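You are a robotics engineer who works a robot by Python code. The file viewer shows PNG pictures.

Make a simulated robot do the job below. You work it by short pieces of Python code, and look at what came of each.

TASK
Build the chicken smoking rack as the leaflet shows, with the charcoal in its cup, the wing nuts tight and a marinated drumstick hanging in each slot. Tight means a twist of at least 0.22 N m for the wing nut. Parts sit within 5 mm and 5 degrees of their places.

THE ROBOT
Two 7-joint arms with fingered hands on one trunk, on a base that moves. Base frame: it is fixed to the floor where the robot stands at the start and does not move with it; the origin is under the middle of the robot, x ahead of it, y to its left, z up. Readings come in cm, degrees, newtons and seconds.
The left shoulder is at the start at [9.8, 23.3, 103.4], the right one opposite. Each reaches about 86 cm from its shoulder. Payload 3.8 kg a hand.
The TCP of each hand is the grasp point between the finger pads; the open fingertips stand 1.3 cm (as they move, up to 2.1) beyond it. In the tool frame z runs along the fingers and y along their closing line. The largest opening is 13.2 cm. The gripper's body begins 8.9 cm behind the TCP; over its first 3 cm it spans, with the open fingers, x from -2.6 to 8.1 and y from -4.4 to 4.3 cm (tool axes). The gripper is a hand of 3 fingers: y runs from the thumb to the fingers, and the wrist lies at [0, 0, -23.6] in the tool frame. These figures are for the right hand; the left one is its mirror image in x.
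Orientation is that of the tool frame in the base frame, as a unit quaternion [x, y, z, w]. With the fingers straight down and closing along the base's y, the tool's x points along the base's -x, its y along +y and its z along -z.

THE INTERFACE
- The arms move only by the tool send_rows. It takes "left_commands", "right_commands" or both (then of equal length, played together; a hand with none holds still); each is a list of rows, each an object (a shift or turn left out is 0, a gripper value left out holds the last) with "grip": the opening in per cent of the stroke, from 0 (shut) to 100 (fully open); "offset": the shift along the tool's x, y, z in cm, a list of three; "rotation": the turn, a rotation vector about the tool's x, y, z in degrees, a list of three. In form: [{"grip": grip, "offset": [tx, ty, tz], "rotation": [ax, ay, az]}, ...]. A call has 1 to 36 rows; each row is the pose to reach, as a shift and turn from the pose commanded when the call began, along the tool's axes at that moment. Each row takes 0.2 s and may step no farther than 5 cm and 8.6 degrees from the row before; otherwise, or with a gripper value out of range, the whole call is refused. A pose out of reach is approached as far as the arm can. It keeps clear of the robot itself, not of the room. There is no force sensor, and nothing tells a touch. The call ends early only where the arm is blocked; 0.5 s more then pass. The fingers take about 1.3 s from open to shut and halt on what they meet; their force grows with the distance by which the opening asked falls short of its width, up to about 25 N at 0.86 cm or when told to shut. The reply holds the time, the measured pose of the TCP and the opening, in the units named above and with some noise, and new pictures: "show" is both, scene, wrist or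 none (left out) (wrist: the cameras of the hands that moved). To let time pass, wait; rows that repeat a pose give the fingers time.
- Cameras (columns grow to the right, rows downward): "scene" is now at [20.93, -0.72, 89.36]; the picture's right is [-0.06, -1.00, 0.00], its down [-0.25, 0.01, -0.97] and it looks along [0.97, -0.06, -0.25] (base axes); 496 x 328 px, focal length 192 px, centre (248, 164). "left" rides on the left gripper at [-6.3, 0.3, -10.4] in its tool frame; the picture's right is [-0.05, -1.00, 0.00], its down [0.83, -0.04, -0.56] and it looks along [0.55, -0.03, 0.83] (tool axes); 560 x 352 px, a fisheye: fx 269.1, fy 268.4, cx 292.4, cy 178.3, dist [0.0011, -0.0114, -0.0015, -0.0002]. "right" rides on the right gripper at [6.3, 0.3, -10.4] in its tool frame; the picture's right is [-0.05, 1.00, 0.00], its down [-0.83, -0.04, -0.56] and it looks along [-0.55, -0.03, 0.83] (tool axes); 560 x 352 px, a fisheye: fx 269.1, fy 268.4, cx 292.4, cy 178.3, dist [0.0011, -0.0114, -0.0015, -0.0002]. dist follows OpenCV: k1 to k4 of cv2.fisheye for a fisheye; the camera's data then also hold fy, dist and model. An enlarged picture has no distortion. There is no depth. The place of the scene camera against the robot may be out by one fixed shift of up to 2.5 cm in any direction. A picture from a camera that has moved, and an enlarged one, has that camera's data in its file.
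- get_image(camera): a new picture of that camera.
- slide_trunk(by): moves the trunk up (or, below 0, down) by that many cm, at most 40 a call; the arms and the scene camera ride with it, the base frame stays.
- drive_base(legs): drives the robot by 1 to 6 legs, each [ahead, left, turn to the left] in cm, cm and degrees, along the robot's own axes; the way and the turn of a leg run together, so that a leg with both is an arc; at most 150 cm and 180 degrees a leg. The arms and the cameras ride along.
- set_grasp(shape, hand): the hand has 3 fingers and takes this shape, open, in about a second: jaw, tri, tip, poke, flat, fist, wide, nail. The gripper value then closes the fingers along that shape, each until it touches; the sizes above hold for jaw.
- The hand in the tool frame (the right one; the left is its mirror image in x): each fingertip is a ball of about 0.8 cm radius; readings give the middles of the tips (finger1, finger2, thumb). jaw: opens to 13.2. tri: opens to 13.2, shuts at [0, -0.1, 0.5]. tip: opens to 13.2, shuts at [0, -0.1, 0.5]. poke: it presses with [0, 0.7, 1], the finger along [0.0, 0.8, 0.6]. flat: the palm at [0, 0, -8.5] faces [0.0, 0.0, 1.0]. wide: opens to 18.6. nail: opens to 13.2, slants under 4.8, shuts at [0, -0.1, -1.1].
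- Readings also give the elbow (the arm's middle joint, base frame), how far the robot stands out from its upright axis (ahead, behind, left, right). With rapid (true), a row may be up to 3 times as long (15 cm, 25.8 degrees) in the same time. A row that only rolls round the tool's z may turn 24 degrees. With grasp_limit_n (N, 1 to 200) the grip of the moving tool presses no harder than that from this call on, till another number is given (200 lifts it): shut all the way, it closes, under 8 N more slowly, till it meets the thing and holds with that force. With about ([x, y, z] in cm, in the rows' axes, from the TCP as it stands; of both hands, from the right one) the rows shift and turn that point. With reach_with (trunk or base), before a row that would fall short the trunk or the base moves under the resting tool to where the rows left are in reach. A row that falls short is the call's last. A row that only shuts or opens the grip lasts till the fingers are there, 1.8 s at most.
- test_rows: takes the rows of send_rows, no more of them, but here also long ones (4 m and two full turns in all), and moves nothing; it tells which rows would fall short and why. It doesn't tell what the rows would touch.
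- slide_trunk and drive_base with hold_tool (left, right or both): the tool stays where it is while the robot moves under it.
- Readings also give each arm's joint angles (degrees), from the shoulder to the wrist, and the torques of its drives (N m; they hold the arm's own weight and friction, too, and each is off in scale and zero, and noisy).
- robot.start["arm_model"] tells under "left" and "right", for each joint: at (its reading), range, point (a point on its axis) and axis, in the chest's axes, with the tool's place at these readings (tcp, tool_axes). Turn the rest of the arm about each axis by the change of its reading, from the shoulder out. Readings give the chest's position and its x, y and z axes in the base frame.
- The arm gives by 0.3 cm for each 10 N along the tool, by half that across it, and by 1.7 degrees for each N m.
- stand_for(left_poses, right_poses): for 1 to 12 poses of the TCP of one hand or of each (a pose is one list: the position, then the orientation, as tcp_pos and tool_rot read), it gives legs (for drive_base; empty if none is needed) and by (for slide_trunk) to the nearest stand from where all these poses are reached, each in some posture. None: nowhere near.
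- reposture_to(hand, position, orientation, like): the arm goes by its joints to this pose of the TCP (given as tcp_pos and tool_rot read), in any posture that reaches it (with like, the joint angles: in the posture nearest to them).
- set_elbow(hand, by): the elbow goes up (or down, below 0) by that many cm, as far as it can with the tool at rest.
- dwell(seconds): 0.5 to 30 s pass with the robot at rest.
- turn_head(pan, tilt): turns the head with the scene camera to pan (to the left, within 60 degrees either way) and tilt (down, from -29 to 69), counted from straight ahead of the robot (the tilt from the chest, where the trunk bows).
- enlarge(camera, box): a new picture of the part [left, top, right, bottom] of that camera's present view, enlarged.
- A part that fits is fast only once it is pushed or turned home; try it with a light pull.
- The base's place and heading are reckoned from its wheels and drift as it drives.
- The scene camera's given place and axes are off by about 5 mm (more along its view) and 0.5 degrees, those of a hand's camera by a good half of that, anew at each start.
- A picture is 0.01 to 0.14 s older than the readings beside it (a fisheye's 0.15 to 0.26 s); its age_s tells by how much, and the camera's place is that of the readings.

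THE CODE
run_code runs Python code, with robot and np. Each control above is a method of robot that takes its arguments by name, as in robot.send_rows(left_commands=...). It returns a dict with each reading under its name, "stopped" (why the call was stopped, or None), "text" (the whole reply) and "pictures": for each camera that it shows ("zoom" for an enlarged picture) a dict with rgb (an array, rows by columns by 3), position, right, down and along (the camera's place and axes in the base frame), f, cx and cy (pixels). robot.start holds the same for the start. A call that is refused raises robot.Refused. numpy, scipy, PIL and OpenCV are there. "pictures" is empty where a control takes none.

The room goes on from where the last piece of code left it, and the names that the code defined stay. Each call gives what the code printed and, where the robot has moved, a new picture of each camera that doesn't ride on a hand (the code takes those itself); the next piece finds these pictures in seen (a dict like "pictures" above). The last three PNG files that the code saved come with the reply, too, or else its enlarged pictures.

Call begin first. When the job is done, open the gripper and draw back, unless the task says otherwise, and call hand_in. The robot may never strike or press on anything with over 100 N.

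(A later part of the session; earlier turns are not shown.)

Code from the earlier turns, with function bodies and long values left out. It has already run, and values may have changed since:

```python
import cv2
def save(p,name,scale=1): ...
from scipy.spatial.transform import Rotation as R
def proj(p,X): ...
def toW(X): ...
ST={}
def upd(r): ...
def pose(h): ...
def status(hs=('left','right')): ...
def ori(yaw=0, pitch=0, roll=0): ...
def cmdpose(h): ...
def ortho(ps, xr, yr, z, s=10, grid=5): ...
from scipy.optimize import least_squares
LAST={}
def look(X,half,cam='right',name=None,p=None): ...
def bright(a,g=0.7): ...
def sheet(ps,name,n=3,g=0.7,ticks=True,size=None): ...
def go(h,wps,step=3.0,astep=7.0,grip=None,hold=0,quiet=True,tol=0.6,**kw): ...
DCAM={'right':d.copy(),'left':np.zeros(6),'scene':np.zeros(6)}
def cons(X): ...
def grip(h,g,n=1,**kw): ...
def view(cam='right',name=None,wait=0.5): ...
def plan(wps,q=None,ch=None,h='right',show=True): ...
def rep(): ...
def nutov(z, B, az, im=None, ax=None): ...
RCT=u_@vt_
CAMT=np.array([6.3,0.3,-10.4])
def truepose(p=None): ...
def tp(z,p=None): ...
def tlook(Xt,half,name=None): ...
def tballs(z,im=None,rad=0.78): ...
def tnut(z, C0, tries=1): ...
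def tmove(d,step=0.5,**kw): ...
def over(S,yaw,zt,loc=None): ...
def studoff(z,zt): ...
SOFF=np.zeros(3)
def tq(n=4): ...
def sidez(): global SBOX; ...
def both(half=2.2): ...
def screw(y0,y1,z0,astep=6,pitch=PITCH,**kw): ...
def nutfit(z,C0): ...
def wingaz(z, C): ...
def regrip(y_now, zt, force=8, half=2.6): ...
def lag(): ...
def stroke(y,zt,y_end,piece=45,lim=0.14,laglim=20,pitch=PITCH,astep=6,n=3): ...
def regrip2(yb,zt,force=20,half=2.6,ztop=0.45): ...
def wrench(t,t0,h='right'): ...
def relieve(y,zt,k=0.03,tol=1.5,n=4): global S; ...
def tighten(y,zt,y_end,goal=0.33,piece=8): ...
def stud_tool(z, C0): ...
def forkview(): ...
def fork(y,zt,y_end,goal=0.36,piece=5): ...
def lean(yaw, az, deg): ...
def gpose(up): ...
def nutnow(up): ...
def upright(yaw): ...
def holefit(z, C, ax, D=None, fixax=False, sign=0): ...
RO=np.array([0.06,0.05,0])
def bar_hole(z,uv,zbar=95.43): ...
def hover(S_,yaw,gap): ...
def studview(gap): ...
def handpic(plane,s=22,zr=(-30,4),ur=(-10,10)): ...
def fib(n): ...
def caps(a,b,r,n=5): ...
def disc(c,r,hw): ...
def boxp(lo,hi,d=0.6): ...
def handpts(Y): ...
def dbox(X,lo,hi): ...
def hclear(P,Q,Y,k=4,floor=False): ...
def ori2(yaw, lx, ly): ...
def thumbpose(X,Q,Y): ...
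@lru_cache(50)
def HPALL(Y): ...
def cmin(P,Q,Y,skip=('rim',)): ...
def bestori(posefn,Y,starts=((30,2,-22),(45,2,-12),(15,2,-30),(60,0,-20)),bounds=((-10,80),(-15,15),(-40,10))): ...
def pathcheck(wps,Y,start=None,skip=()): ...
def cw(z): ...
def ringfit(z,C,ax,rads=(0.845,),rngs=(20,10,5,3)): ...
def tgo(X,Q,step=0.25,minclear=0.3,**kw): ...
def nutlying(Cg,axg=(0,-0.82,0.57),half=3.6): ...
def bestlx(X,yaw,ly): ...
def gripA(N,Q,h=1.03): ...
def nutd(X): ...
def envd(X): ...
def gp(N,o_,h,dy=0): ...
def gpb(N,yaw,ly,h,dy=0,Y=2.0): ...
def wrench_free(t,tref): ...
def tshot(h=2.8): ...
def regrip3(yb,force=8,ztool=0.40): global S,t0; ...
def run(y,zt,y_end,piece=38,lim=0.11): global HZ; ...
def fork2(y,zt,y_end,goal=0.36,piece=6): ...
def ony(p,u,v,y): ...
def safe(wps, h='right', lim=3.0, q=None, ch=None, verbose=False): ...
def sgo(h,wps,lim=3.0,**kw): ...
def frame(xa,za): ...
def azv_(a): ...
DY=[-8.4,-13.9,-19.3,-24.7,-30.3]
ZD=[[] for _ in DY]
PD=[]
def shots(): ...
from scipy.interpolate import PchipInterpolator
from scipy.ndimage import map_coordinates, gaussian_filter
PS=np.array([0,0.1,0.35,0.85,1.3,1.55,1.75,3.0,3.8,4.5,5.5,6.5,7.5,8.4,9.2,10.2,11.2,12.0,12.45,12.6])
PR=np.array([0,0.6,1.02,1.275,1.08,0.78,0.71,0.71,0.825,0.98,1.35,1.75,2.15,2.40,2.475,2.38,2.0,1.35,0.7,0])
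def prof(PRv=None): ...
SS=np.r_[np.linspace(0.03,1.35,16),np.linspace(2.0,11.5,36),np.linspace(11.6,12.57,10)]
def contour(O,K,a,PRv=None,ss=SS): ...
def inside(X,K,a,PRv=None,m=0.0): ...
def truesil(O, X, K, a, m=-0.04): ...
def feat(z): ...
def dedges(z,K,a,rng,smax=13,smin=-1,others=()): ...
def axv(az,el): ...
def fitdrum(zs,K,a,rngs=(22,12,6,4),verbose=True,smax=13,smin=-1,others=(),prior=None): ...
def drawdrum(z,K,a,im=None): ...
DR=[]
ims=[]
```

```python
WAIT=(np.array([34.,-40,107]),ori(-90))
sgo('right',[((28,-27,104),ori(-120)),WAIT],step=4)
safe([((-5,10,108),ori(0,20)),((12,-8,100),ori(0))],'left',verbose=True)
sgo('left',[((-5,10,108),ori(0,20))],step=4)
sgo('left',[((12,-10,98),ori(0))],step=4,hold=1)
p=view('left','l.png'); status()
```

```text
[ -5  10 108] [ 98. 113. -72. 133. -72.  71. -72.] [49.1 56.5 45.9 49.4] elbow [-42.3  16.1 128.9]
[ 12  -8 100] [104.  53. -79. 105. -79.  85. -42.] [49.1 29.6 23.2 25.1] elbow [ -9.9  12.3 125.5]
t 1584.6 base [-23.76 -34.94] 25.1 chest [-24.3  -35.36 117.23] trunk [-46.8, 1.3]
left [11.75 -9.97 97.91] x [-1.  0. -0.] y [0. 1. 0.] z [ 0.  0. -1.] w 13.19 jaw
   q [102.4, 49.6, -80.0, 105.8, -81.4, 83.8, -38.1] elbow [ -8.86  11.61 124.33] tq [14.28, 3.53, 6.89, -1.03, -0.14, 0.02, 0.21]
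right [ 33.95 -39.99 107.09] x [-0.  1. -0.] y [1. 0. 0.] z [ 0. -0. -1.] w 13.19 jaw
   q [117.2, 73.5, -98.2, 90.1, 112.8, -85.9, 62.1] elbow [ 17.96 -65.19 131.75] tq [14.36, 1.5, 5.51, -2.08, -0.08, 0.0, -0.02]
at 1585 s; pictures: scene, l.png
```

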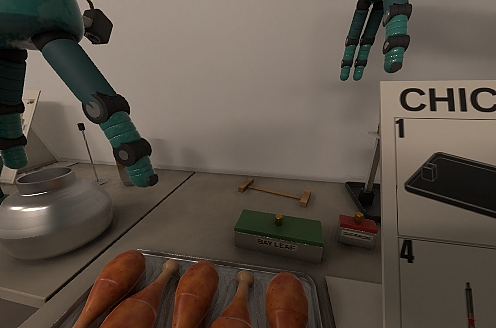

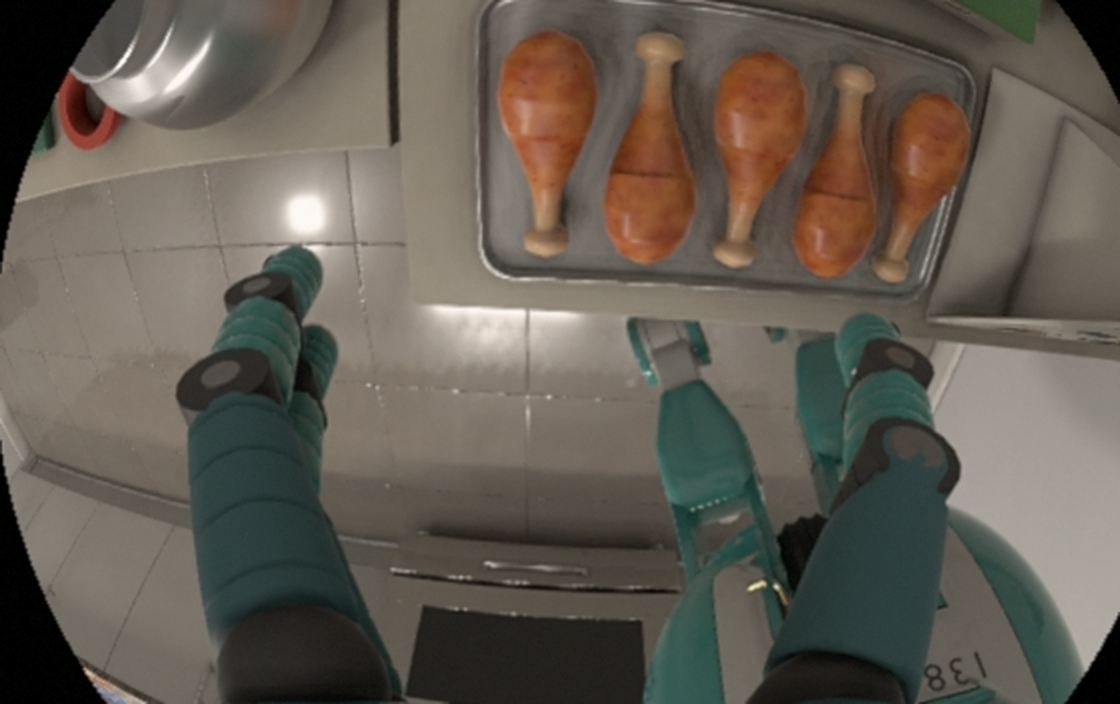

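```python
CT={'right':(CAMT,RCT),'left':(np.array([-6.3,0.3,-10.4]),np.array([[-0.05,0.83,0.55],[-1,-0.04,-0.03],[0,-0.56,0.83]]))}
def tpose(h,p=None):
    r=(p or LAST[h])['raw']; Rc=np.stack([r['right'],r['down'],r['along']],1); c,M=CT[h]
    Q=R.from_matrix(Rc@M.T); return r['position']-Q.apply(c),Q
def intool(z,h,p=None):
    P,Q=tpose(h,p); q=dict(z); q['position']=Q.inv().apply(z['position']-P)
    for k in('right','down','along'): q[k]=Q.inv().apply(z[k])
    return q
def hlook(h,Xt,half):
    P,Q=tpose(h); return intool(look(P+Q.apply(Xt),half,cam=h),h)
def balls(z,tips,im=None,rad=0.78):
    im=bright(z['rgb'],0.6).copy() if im is None else im
    for t in tips:
        Xw=np.array(t,float); dv=Xw-z['position']; dv/=np.linalg.norm(dv)
        tt=np.linspace(0,2*np.pi,36,endpoint=False); U=R.align_vectors([dv],[[0,0,1]])[0].apply(np.stack([np.cos(tt),np.sin(tt),0*tt],1))
        for u,v in proj(z,Xw+rad*U):
            if abs(u)<3000 and abs(v)<3000: cv2.circle(im,(int(u),int(v)),1,(255,255,0),-1)
    return im
ZL=[]
def lshots(idx):
    p=view('left')
    for i in idx:
        K,a=DR[i]; z=look(K+6.3*a,8.0,cam='left'); ZL.append((i,z,cmdpose('left'),tpose('left')))
lshots([0,1,2,3])
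BL=[]
for g in (100,42,15):
    grip('left',g); view('left'); tips=np.array(ST['left_fingertips']); print(g,ST['left_grip_width'],tips)
    for X in (tips[:2].mean(0),tips[2]): BL.append((hlook('left',X,2.6),tips))
sheet([balls(z,t) for z,t in BL],'s.png',3,1.0,size=420)
sheet([drawdrum(z,*DR[i]) for i,z,_,_ in ZL],'s2.png',4,1.0,size=380)
```

```text
100 13.19 [[-1.14  7.49  0.46]
 [ 1.24  7.34  0.54]
 [-0.05 -7.52  0.48]]
42 5.55 [[-1.1   3.51  0.48]
 [ 1.15  3.53  0.46]
 [-0.02 -3.72  0.38]]
15 2.04 [[-1.11  1.78  0.52]
 [ 1.17  1.77  0.51]
 [-0.03 -1.94  0.41]]
at 1590 s; pictures: scene, s.png, s2.png
```

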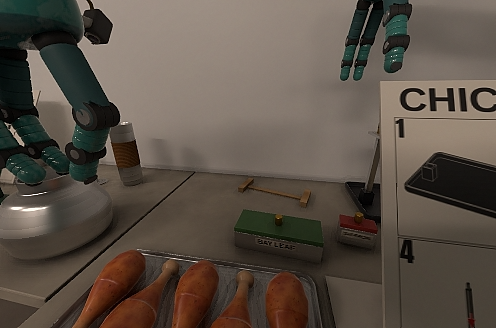

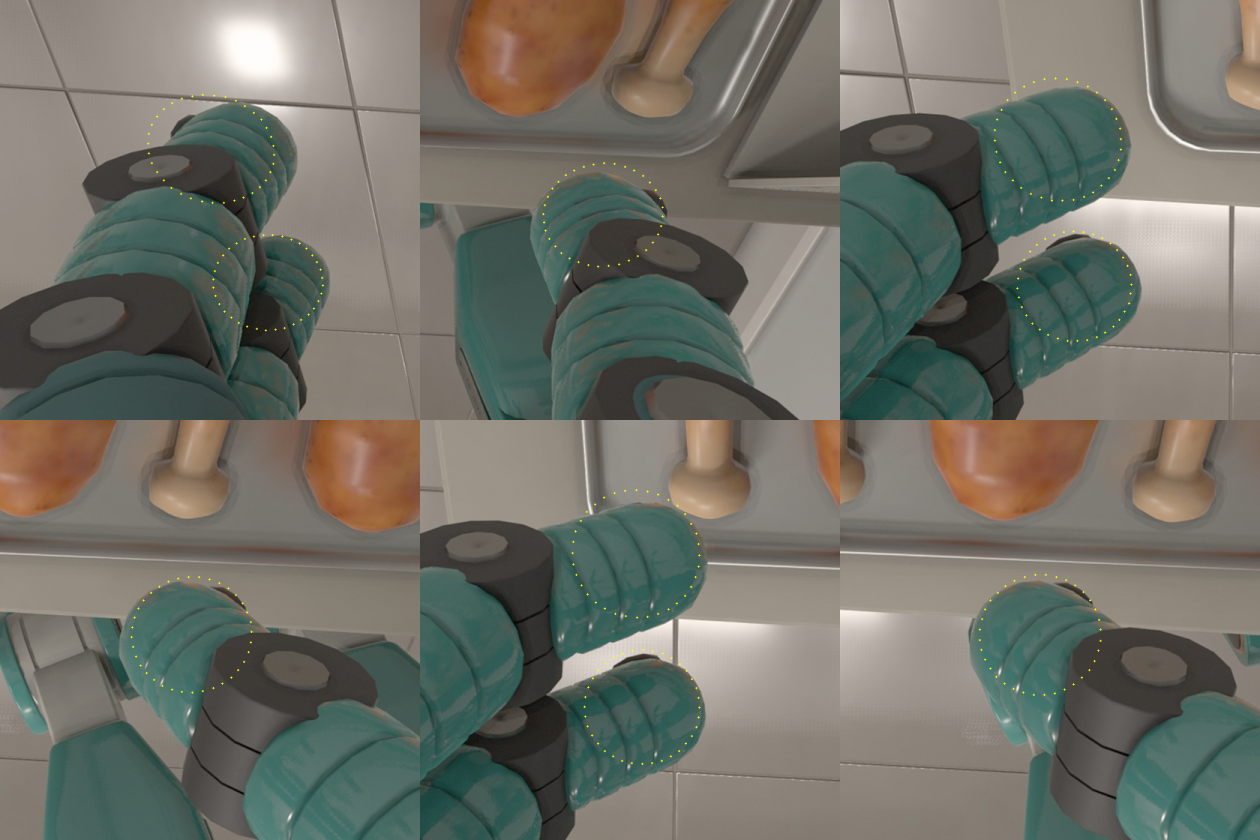

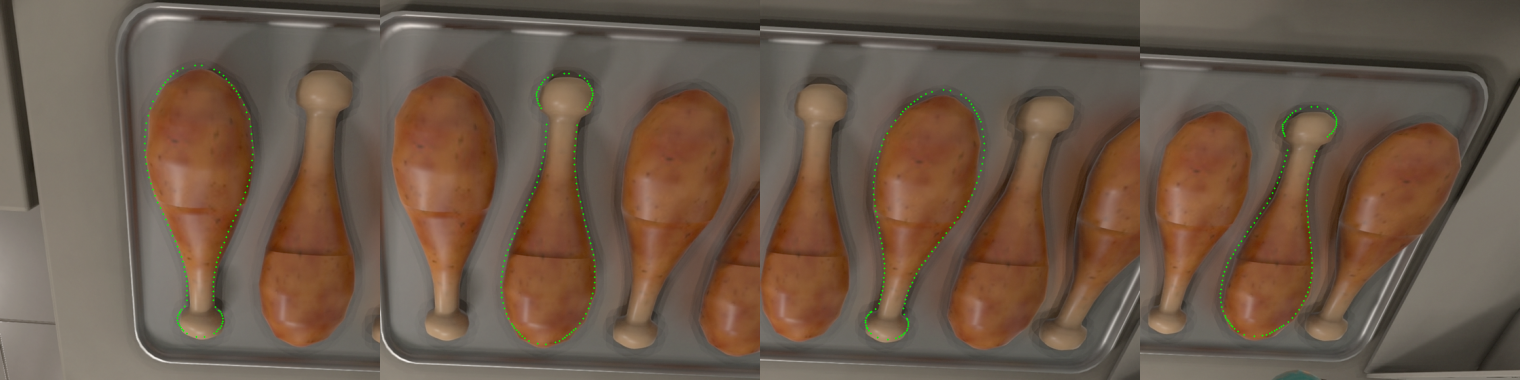

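```python
DCAM['left']=np.array([0,-0.12,0,0,0,0.])
def fitdrum(zs,K,a,rngs=(22,12,6,4),verbose=True,smax=13,smin=-1,others=(),prior=None):
    zs=[z for z in zs if z is not None]; K=np.array(K,float); a=np.array(a,float); a/=np.linalg.norm(a); K0,a0=K.copy(),a.copy()
    for rng in rngs:
        data=[(z,)+dedges(z,K,a,rng,smax,smin,others) for z in zs]
        e1=np.cross(a,[0.3,0.5,0.81]); e1/=np.linalg.norm(e1); e2=np.cross(a,e1)
        def un(x):
            an=a+np.radians(x[3])*e1+np.radians(x[4])*e2; return K+x[:3],an/np.linalg.norm(an)
        def f(x):
            Kn,an=un(x); r=[np.sum((proj(z,contour(z['position'],Kn,an)[0][ok])-e[ok])*n[ok],1) for z,ok,e,n in data]
            return np.concatenate(r)
        def ft(x):
            Kn,an=un(x); r=f(x); c=max(1.5,rng/5); r=np.sign(r)*c*np.sqrt(np.log1p((r/c)**2))
            return np.r_[r,0.3*(Kn-K0),0.05*np.degrees(an-a0),prior(Kn,an) if prior else []]
        s=least_squares(ft,np.zeros(5)); res=f(s.x); K,a=un(s.x)
    FIT.update(n=len(res),med=float(np.median(np.abs(res))) if len(res) else 99)
    if verbose: print('n',len(res),'med',round(FIT['med'],2),'mean',res.mean().round(2),'K',K,'a',a.round(3),'meat',K+9.2*a)
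    return K,a
FIT={}
SG=9.15
def graspose(K,a,lam,depth=0.1):
    xa=-a if a[0]>0 else a
    d=np.array([0,-np.sin(np.radians(lam)),-np.cos(np.radians(lam))]); d-=xa*(d@xa); d/=np.linalg.norm(d)
    Q=frame(xa,d); return K+SG*a+(depth-0.47)*d,Q
def onTray(K,a):
    # the lying height and slope are the same for all five
    M=K+9.2*a; M[2]=80.68; h=np.r_[a[:2]/np.linalg.norm(a[:2])*np.cos(np.radians(6.8)),np.sin(np.radians(6.8))]
    return M-9.2*h,h
def hover(i,lam,up=4.0,g=42,move=True):
    K,a=onTray(*DR[i]); P,Q=graspose(K,a,lam); zt=Q.apply([0,0,1.])
    if move: sgo('left',[(P-9*zt,Q),(P-up*zt,Q)],grip=g,hold=1,lim=1.5)
    view('left'); Pc,Qc=cmdpose('left')
    Kt,at=Qc.inv().apply(K-Pc),Qc.inv().apply(a); upv=Qc.inv().apply([0,0,1.])
    z=hlook('left',Kt+7*at,8.5); m0=(Kt+9.2*at)@upv; s0=at@upv
    K2,a2=fitdrum([z],Kt,at,prior=lambda K,a:[60*((K+9.2*a)@upv-m0),600*(a@upv-s0)])
    Kw,aw=Pc+Qc.apply(K2),Qc.apply(a2); print('in commanded terms: meat',Kw+9.2*aw,'a',aw.round(3),'shift',Kw+9.2*aw-K-9.2*a)
    save(np.hstack([cv2.resize(balls(z,ST['left_fingertips'],drawdrum(z,K2,a2)),(704,704)),cv2.resize(bright(LAST['left']['rgb'],0.8),None,fx=2,fy=2)[:,150:1000]]),'l.png')
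    return Kw,aw
Kw,aw=hover(0,-8)
```

```text
left at [14.51 -8.4  84.92] err [-0.29  0.21 -0.05] ang [-0.22  0.05  0.11] w 5.56
n 107 med 0.99 mean 0.53 K [ 8.92 -0.    4.41] a [-1. -0.  0.] meat [-0.28 -0.02  4.41]
in commanded terms: meat [15.59 -8.01 80.66] a [0.99 0.01 0.12] shift [ 0.24 -0.02 -0.02]
at 1592 s; pictures: scene, l.png
```

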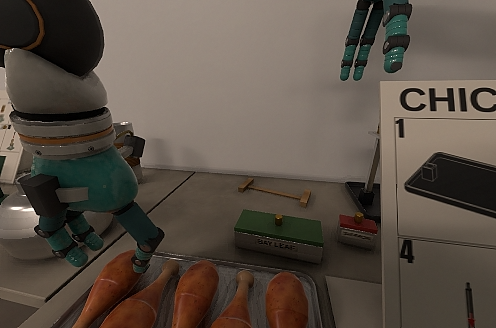

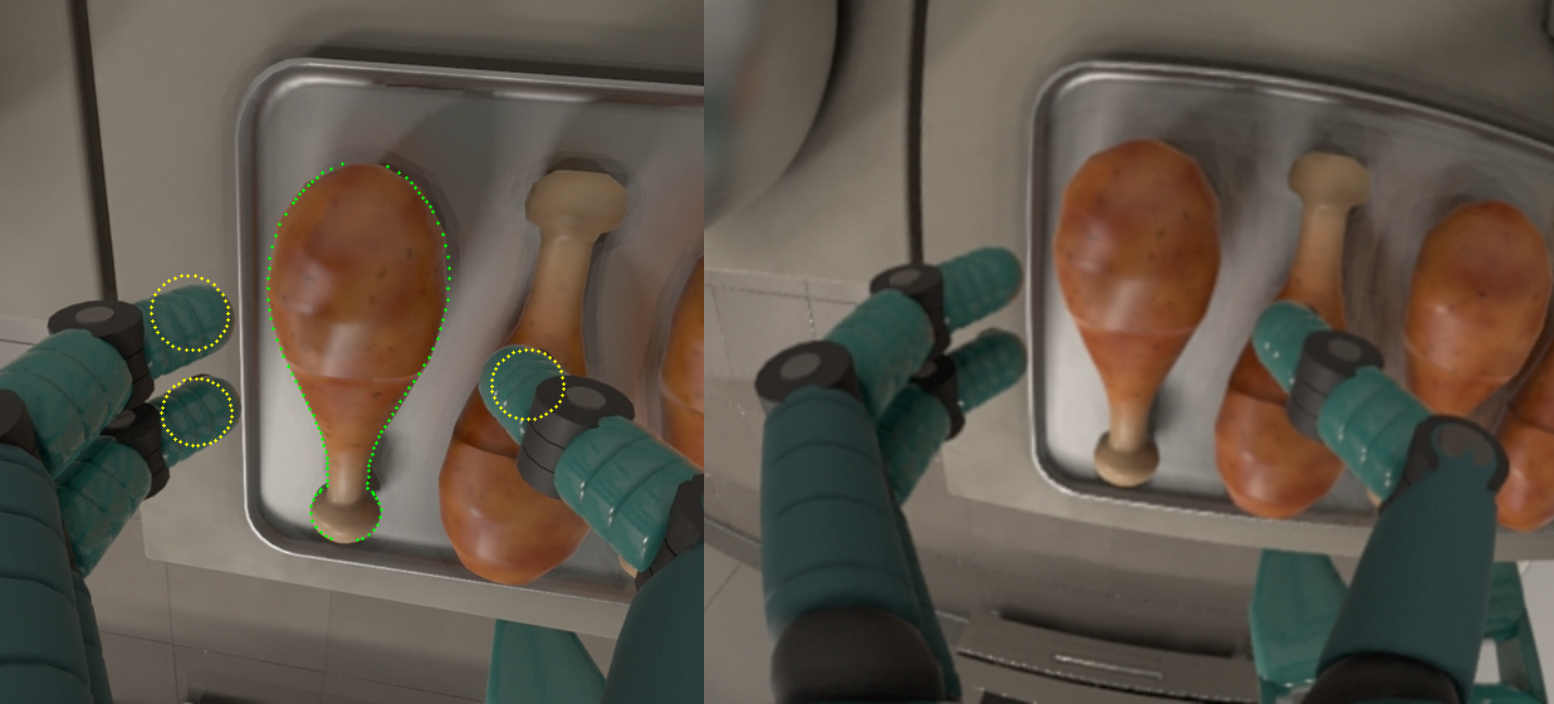

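```python
def lview(K=None,a=None,name='l.png',fit=True,prior=None):
    view('left'); Pc,Qc=cmdpose('left')
    if K is None: K,a=INL
    z=hlook('left',K+6*a,8.5)
    if fit: K,a=fitdrum([z],K,a,prior=prior)
    save(np.hstack([cv2.resize(balls(z,ST['left_fingertips'],drawdrum(z,K,a)),(704,704)),cv2.resize(bright(LAST['left']['rgb'],0.8),None,fx=2,fy=2)[:,150:1000]]),name)
    return K,a
def tqL(n=2):
    L=[]
    for i in range(n): upd(robot.dwell(seconds=0.5)); L.append(ST['left_joint torques'])
    return np.mean(L,0)
P,Q=graspose(Kw-0.1*aw,aw,-8,0.1); zt=Q.apply([0,0,1.])
sgo('left',[(P-2.5*zt,Q)],step=1,hold=1); t0=tqL()
sgo('left',[(P,Q)],step=0.6,hold=1); print(wrench(tqL(),t0,'left'))
INL=lview(Q.inv().apply(Kw-P),Q.inv().apply(aw))
```

```text
left at [14.88 -8.25 83.17] err [-0.23  0.16 -0.3 ] ang [-0.21  0.01  0.15] w 5.56
left at [15.33 -7.91 80.66] err [-0.08  0.16 -0.35] ang [-0.22  0.01  0.25] w 5.56
[-0.42 -0.27  0.33 -0.07]
n 104 med 0.99 mean 0.28 K [9.14 0.03 0.17] a [-1.   -0.01  0.04] meat [-0.06 -0.03  0.56]
at 1597 s; pictures: scene, l.png
```

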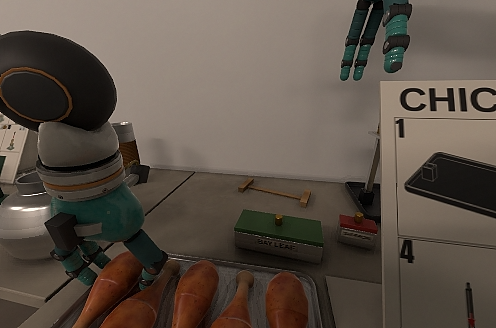

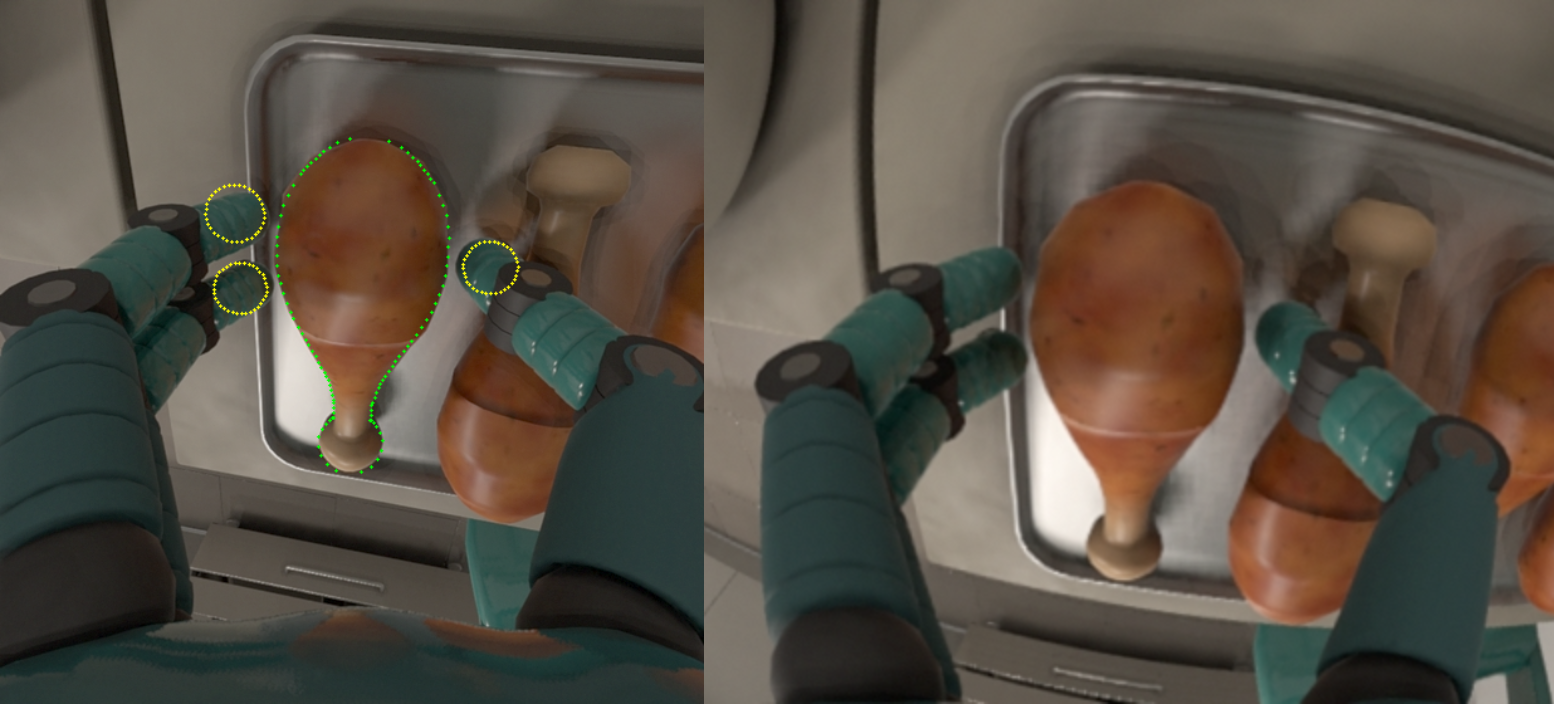

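```python
P=P+0.15*zt; go('left',[(P,Q)],hold=1)
print('w',grip('left',0,grasp_limit_n=12)); upd(robot.dwell(seconds=0.5)); print(ST['left_grip_width'],ST['left_fingertips'])
INL=lview(name='l0.png')
go('left',[(P-2.0*zt,Q)],step=0.7,hold=1); print(ST['left_grip_width'])
INL=lview(); print(ST['left_grip_width'],wrench(tqL(),t0,'left'))
```

```text
left at [15.23 -7.84 80.65] err [-0.19  0.2  -0.21] ang [-0.22  0.01  0.25] w 5.57
w 4.29
4.25 [[-1.23, 3.03, 0.5], [1.3, 2.87, 0.52], [-0.01, -2.82, 0.33]]
n 105 med 1.11 mean 0.18 K [ 9.25 -0.01  0.13] a [-1.   -0.01  0.06] meat [ 0.06 -0.07  0.64]
left at [15.03 -8.16 82.59] err [-0.16  0.16 -0.24] ang [-0.21  0.01  0.15] w 4.22
4.22
n 104 med 1.28 mean 0.1 K [ 9.26 -0.02  0.42] a [-1.   -0.    0.01] meat [ 0.06 -0.06  0.56]
4.22 [-0.14 -0.09  1.11 -0.05]
at 1603 s; pictures: scene, l0.png, l.png
```

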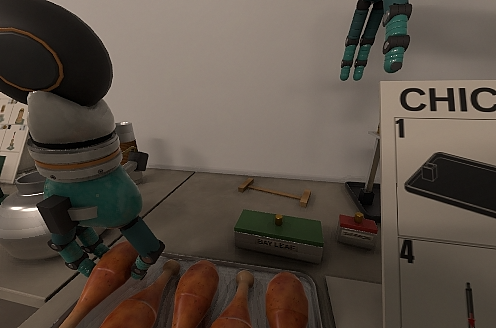

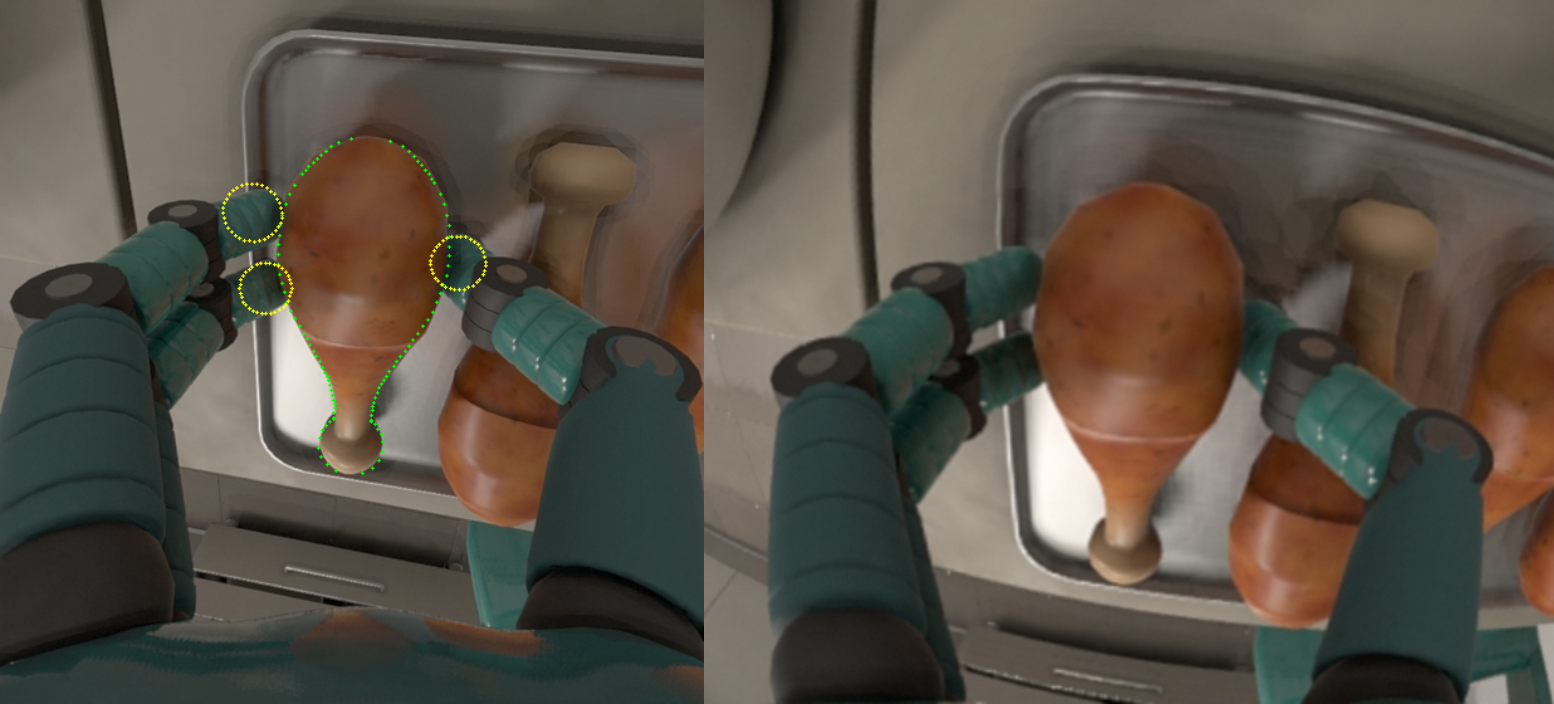

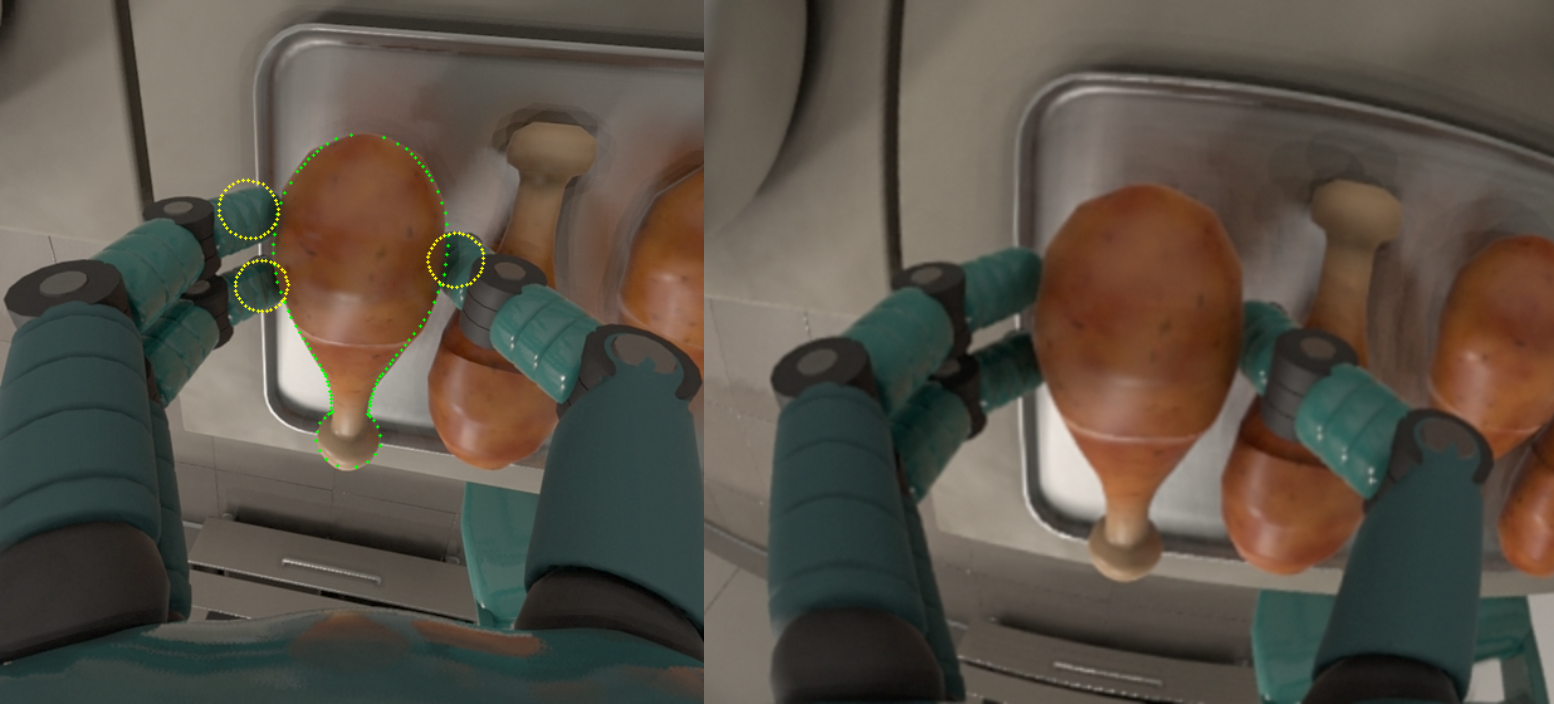

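```python
upd(robot.dwell(seconds=2)); print(ST['left_grip_width']); INL=lview()
def prespath(near,az=-55,HOp=np.array([26.,-23,97])):
    P0,Q0=cmdpose('left'); up=np.array([P0[0],P0[1],95.]); w=[(P0+[0,0,4],Q0),(up,ori(0,8))]
    for f in (0.25,0.5,0.75,1.0):
        w.append((up+(HOp-up)*f,ori(az*f,8+82*f,(180*f*near))))
    return w
for near in (1,-1):
  for az in (-45,-60):
    print(near,az); w=prespath(near,az); q=plan(w,h='left'); print(w[-1][1].as_matrix().round(2).T)
```

```text
4.22
n 106 med 1.04 mean 0.03 K [ 9.26 -0.02  0.43] a [-1.   -0.    0.02] meat [ 0.06 -0.05  0.59]
1 -45
[15.2 -8.3 86.8] q [  95.   42.  -89.  102. -102.   77.  -32.] err 0.0 clr [46.7 20.7 20.5 23.3] elbow [ -6.5   9.9 118.6] wrist [ 12.5 -11.7 110.1]
[15.2 -8.3 95. ] q [ 98.  51. -81. 106. -91.  77. -39.] err 0.0 clr [47.9 23.5 22.  23.6] elbow [ -9.4  12.4 122.2] wrist [ 11.9  -8.3 118.4]
[ 17.9 -12.   95.5] q [  91.   53.  -75.  118. -114.   66.    8.] err 0.0 clr [48.8 26.  19.3 24.9] elbow [-11.1  14.  119. ] wrist [  6.8  -9.8 116.3]
[ 20.6 -15.7  96. ] q [  72.   51.  -63.  122. -135.   55.   45.] err 0.0 clr [48.5 26.5 16.3 25.7] elbow [-14.1  14.8 110.2] wrist [  4.1  -8.8 111.5]
[ 23.3 -19.3  96.5] q [  52.   41.  -48.  115. -138.   35.   64.] err 0.0 clr [47.4 26.3 13.7 23.3] elbow [-17.8  11.7  99.7] wrist [  4.9  -7.  104.8]
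[ 26. -23.  97.] q [ 43.  27. -40.  97. -80.  21.  33.] err 0.0 clr [42.9 25.  11.8 18.2] elbow [-18.    5.3  93.2] wrist [ 9.3 -6.3 97. ]
[[ 0.   -0.    1.  ]
 [-0.71 -0.71 -0.  ]
 [ 0.71 -0.71 -0.  ]]
1 -60
[15.2 -8.3 86.8] q [  95.   42.  -89.  102. -102.   77.  -32.] err 0.0 clr [46.7 20.7 20.5 23.3] elbow [ -6.5   9.9 118.6] wrist [ 12.5 -11.7 110.1]
[15.2 -8.3 95. ] q [ 98.  51. -81. 106. -91.  77. -39.] err 0.0 clr [47.9 23.5 22.  23.6] elbow [ -9.4  12.4 122.2] wrist [ 11.9  -8.3 118.4]
[ 17.9 -12.   95.5] q [  90.   54.  -75.  117. -112.   64.    3.] err 0.0 clr [48.8 26.6 19.4 24.8] elbow [-11.5  14.3 119. ] wrist [  7.   -9.1 116.3]
[ 20.6 -15.7  96. ] q [  72.   53.  -63.  119. -126.   48.   33.] err 0.0 clr [48.8 27.4 16.3 25.9] elbow [-14.8  15.5 111.2] wrist [  5.1  -6.7 111.5]
[ 23.3 -19.3  96.5] q [  60.   47.  -56.  108. -105.   24.   36.] err 0.0 clr [48.2 28.6 13.7 24.7] elbow [-16.5  13.9 104.3] wrist [  7.6  -3.7 104.8]
[ 26. -23.  97.] q [ 49.  25. -36.  83. -58.  43.  12.] err 0.0 clr [41.4 28.5 11.8 20.4] elbow [-14.8   4.7  94.8] wrist [14.2 -2.5 97. ]
[[ 0.   -0.    1.  ]
 [-0.87 -0.5  -0.  ]
 [ 0.5  -0.87 -0.  ]]
-1 -45
[15.2 -8.3 86.8] q [  95.   42.  -89.  102. -102.   77.  -32.] err 0.0 clr [46.7 20.7 20.5 23.3] elbow [ -6.5   9.9 118.6] wrist [ 12.5 -11.7 110.1]
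[15.2 -8.3 95. ] q [ 98.  51. -81. 106. -91.  77. -39.] err 0.0 clr [47.9 23.5 22.  23.6] elbow [ -9.4  12.4 122.2] wrist [ 11.9  -8.3 118.4]
[ 17.9 -12.   95.5] q [  98.   54.  -84.  118. -112.   60.  -79.] err 0.0 clr [48.7 25.6 19.3 16.6] elbow [-10.9  13.6 122.2] wrist [  6.8  -9.8 116.3]
[ 20.6 -15.7  96. ] q [  96.   56.  -92.  122. -142.   40. -112.] err 0.0 clr [49.  25.8 16.3 14.7] elbow [-11.9  14.4 121.5] wrist [  4.1  -8.8 111.5]
[ 23.3 -19.3  96.5] q [  71.   52.  -74.  116. -163.   23. -166.] err 0.0 clr [48.6 26.1 13.7 14.7] elbow [-14.7  15.  109.7] wrist [  4.9  -7.  104.8]
[ 26. -23.  97.] q [ 106.   46.  -99.  103. -163.    6. -171.] err 16.04 clr [48.  23.4 10.4 15.2] elbow [ -7.    9.7 124.6] wrist [ 12.8  -9.5 113. ]
[[ 0.    0.    1.  ]
 [-0.71 -0.71  0.  ]
 [ 0.71 -0.71 -0.  ]]
-1 -60
[15.2 -8.3 86.8] q [  95.   42.  -89.  102. -102.   77.  -32.] err 0.0 clr [46.7 20.7 20.5 23.3] elbow [ -6.5   9.9 118.6] wrist [ 12.5 -11.7 110.1]
[15.2 -8.3 95. ] q [ 98.  51. -81. 106. -91.  77. -39.] err 0.0 clr [47.9 23.5 22.  23.6] elbow [ -9.4  12.4 122.2] wrist [ 11.9  -8.3 118.4]
[ 17.9 -12.   95.5] q [  97.   55.  -83.  117. -110.   59.  -85.] err 0.0 clr [48.7 25.9 19.4 16.8] elbow [-11.3  13.9 122. ] wrist [  7.   -9.1 116.3]
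[ 20.6 -15.7  96. ] q [  96.   58.  -92.  119. -134.   31. -125.] err 0.0 clr [49.1 26.6 16.3 15.6] elbow [-12.8  15.  121.7] wrist [  5.1  -6.7 111.5]
[ 23.3 -19.3  96.5] q [  83.   54.  -87.  108. -163.    3. -162.] err 0.0 clr [48.8 28.  13.7 16.3] elbow [-13.2  15.2 115. ] wrist [  7.6  -3.7 104.8]
[ 26. -23.  97.] q [ 104.   41. -101.   83. -163.  -27. -171.] err 16.8 clr [46.6 27.3 11.5 18.2] elbow [ -5.4   8.3 122.5] wrist [ 19.1  -4.3 111. ]
[[ 0.    0.    1.  ]
 [-0.87 -0.5   0.  ]
 [ 0.5  -0.87 -0.  ]]
at 1605 s; pictures: scene, l.png
```

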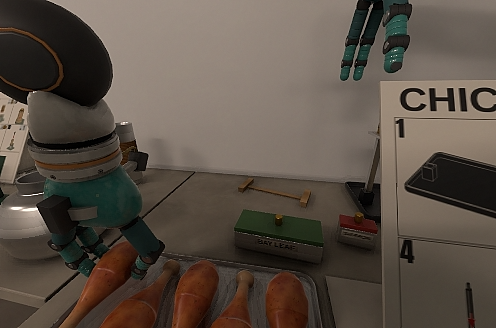

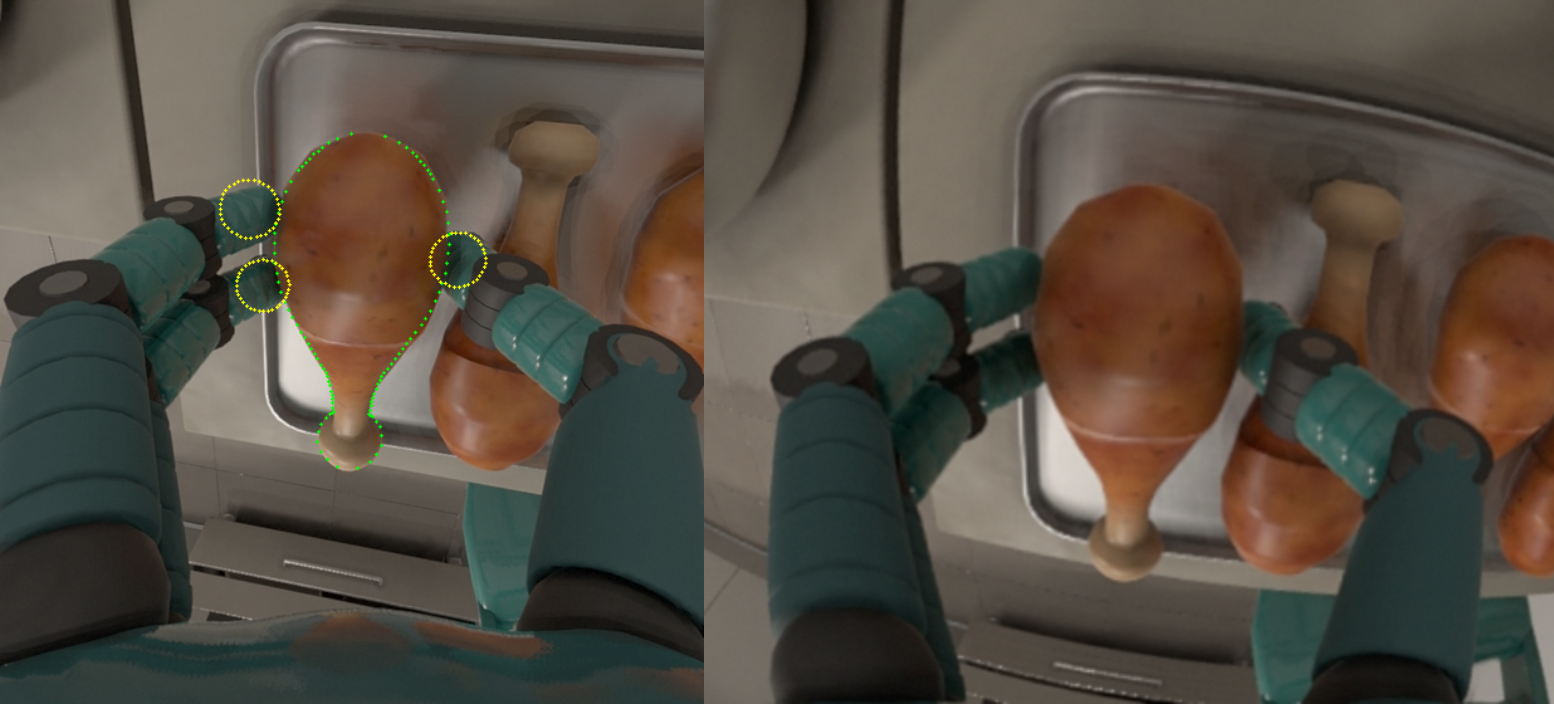

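```python
w=prespath(1,-60); safe(w,'left')
go('left',w[:2],step=2.5)
for wp in w[2:]:
    go('left',[wp],step=2,astep=7); print(ST['left_joint angles'],toW(ST['left_elbow']),ST['left_grip_width'])
INL=lview(); status()
```

```text
left at [14.87 -8.19 94.76] err [-0.32  0.14 -0.24] ang [ 0.14 -0.21  0.14] w 4.12
[92.9, 54.3, -78.2, 117.6, -111.6, 62.4, 4.2] [-11.76  14.48 119.83] 4.1
[75.2, 54.5, -67.1, 118.8, -126.0, 45.2, 34.4] [-14.69  15.76 112.77] 4.11
[62.9, 49.3, -60.6, 108.3, -106.2, 20.2, 39.2] [-16.03  14.86 105.82] 4.09
left at [ 25.82 -22.74  96.85] err [-0.18  0.26 -0.15] ang [-0.    0.29  0.06] w 4.06
[51.3, 28.8, -42.5, 83.2, -48.7, 38.6, 7.9] [-14.67   6.82  96.42] 4.06
n 93 med 1.13 mean 0.22 K [ 9.25 -0.1   0.45] a [-1.  0.  0.] meat [ 0.05 -0.06  0.47]
t 1614.3 base [-23.76 -34.94] 25.1 chest [-24.01 -35.25 117.27] trunk [-46.8, 1.3]
left [ 25.83 -22.76  96.82] x [ 0. -0.  1.] y [-0.87 -0.5   0.  ] z [ 0.5  -0.87 -0.  ] w 4.06 jaw
   q [51.3, 28.8, -42.6, 83.3, -48.8, 38.5, 7.9] elbow [-14.67   6.82  96.42] tq [14.3, 2.34, 6.04, 7.3, 0.44, -0.18, 0.18]
right [ 33.96 -39.99 107.07] x [-0.  1. -0.] y [1. 0. 0.] z [ 0. -0. -1.] w 13.19 jaw
   q [117.6, 73.7, -98.1, 90.3, 112.8, -86.1, 62.3] elbow [ 17.8  -64.87 131.43] tq [14.22, 1.56, 5.5, -2.13, -0.08, -0.05, 0.02]
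at 1614 s; pictures: scene, l.png
```

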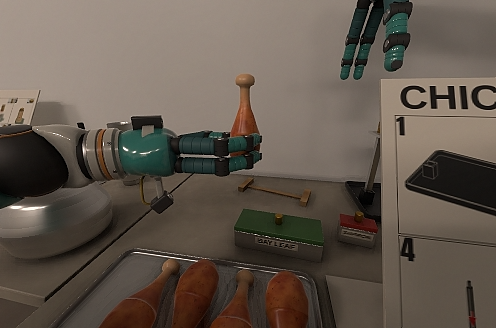

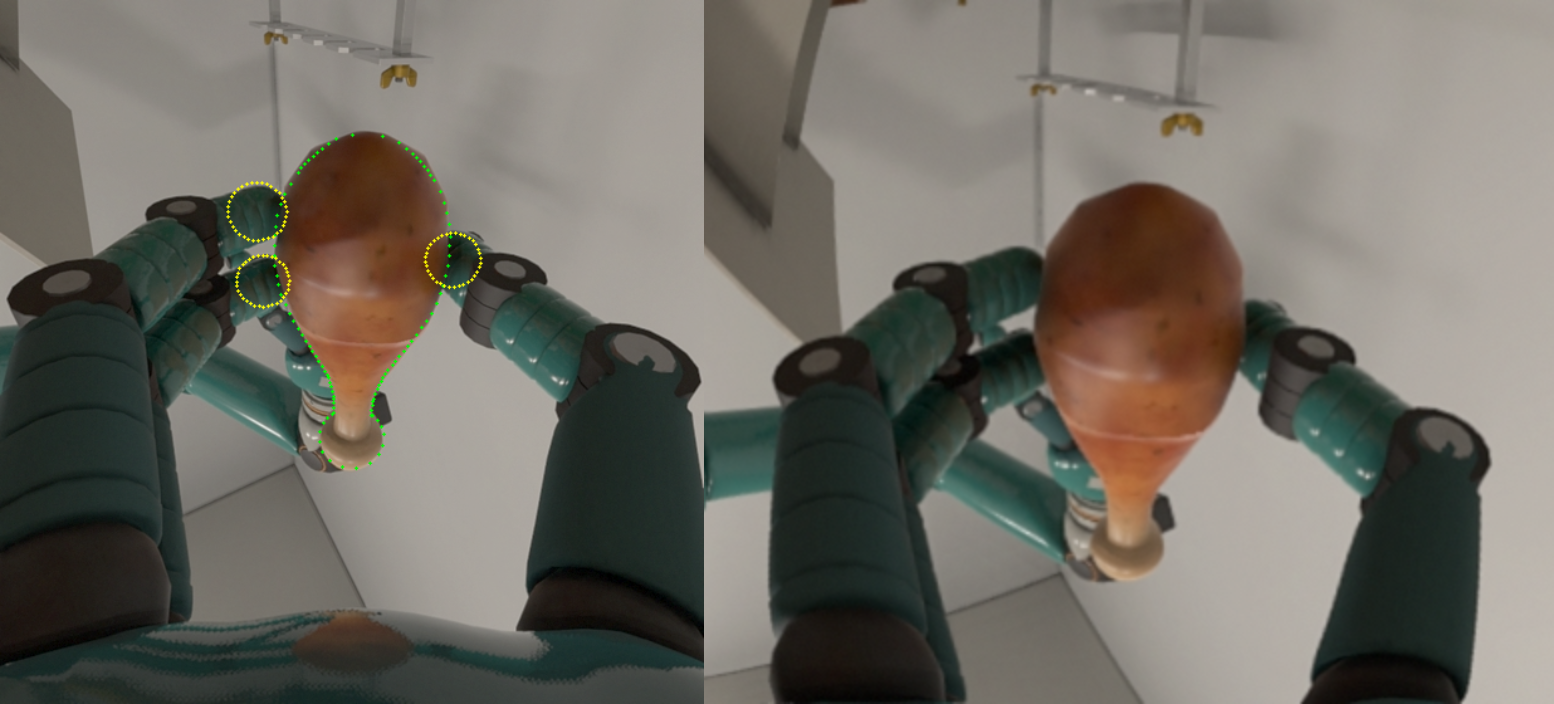

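```python
QR=ori(-90); YK=0.17; DG=1.1   # knob centre in the right hand; ball centres below the knob's top
def leftK():
    P,Q=pose('left'); return P+Q.apply(INL[0]),Q.apply(INL[1])
def rview(Kt,at,name='r.png',prior=None,smax=13,side=True,fit=True,half=4.0):
    view('right'); z=hlook('right',Kt+2.0*at,half); z=dict(z); z['position']=z['position']-RO
    if fit: Kt,at=fitdrum([z],Kt,at,rngs=(30,16,8,5),prior=prior,smax=smax)
    ims=[cv2.resize(balls(z,np.array(ST['right_fingertips'])-RO,drawdrum(z,Kt,at)),(640,640))]
    if side:
        view('scene',wait=0); P,Q=pose('right'); s=look(P+[0,0,-1.5]+SOFF,5.5,cam='scene')
        ims.append(cv2.resize(bright(s['rgb'],0.75),(640,640))); LAST['side']=s
    save(np.hstack(ims),name); LAST['rz']=z
    return Kt,at
SOFF=np.zeros(3)
Kw,aw=leftK(); print(Kw,aw)
PG=Kw+np.array([-YK,0,-DG+0.47])
sgo('right',[((32,-34,112),QR),(PG+[0,0,6],QR),(PG+[0,0,4],QR)],grip=35,hold=1)
Pc,Qc=cmdpose('right'); Kt,at=Qc.inv().apply(Kw-Pc),Qc.inv().apply(aw); print('expected',Kt,at)
Kt2,at2=rview(Kt,at,prior=lambda K,a:np.r_[10*(K[2]-Kt[2]),100*(a-at)]); print(ST['left_grip_width'])
```

```text
[ 26.17 -23.11 106.07] [-0.01 -0.   -1.  ]
expected [-0.    0.17  3.37] [-0.   -0.01  1.  ]
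n 15 med 1.17 mean -0.06 K [ 0.21 -0.09  3.41] a [-0.02  0.01  1.  ] meat [ 0.06  0.01 12.6 ]
4.06
at 1617 s; pictures: scene, r.png
```

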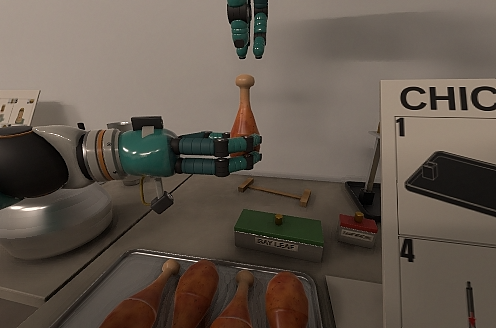

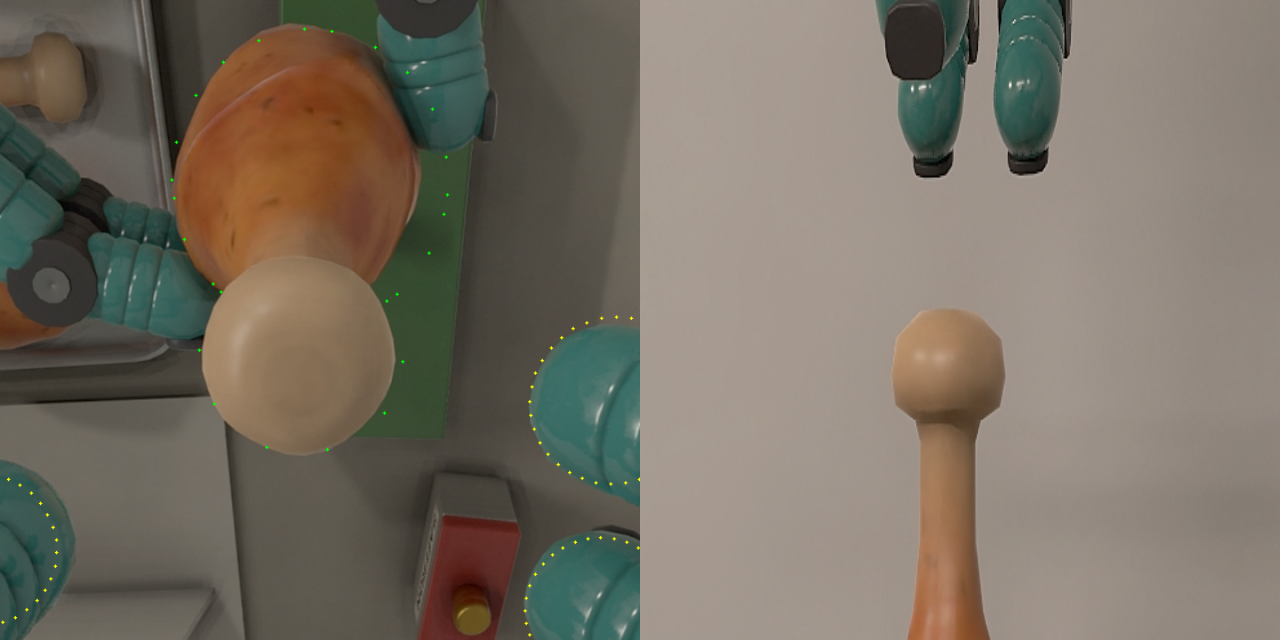

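```python
s=LAST['side']; print(s['position'],s['along'],s['f'],s['cx'],s['cy'],s['rgb'].shape)
# rectified side view on the vertical plane through the knob
def sideview(s,X,half=4.0,sc=80):
    d=X-s['position']; d[2]=0; d/=np.linalg.norm(d); rt=np.array([d[1],-d[0],0]); n=int(2*half*sc); t=(np.arange(n)+.5)/sc-half
    G=X+t[None,:,None]*rt-t[:,None,None]*np.array([0,0,1.]); uv=proj(s,G).astype(np.float32)
    im=bright(cv2.remap(s['rgb'],uv[...,0]-.5,uv[...,1]-.5,cv2.INTER_CUBIC),0.75).copy(); ov=im.copy()
    for k in np.arange(-np.floor(half),half,0.5):
        c=int((k+half)*sc); cv2.line(ov,(0,c),(n,c),(0,255,255) if k%1==0 else (255,255,255),1); cv2.line(ov,(c,0),(c,n),(0,255,255) if k%1==0 else (255,255,255),1)
    return cv2.addWeighted(ov,0.3,im,0.7,0)
save(sideview(s,Kw+[0,0,1.0],5,100),'s.png')
```

```text
[ -2.07 -28.32 105.57] [ 0.92  0.17 -0.34] 861.1 252.5 561.6 (328, 496, 3)
at 1617 s; pictures: s.png
```

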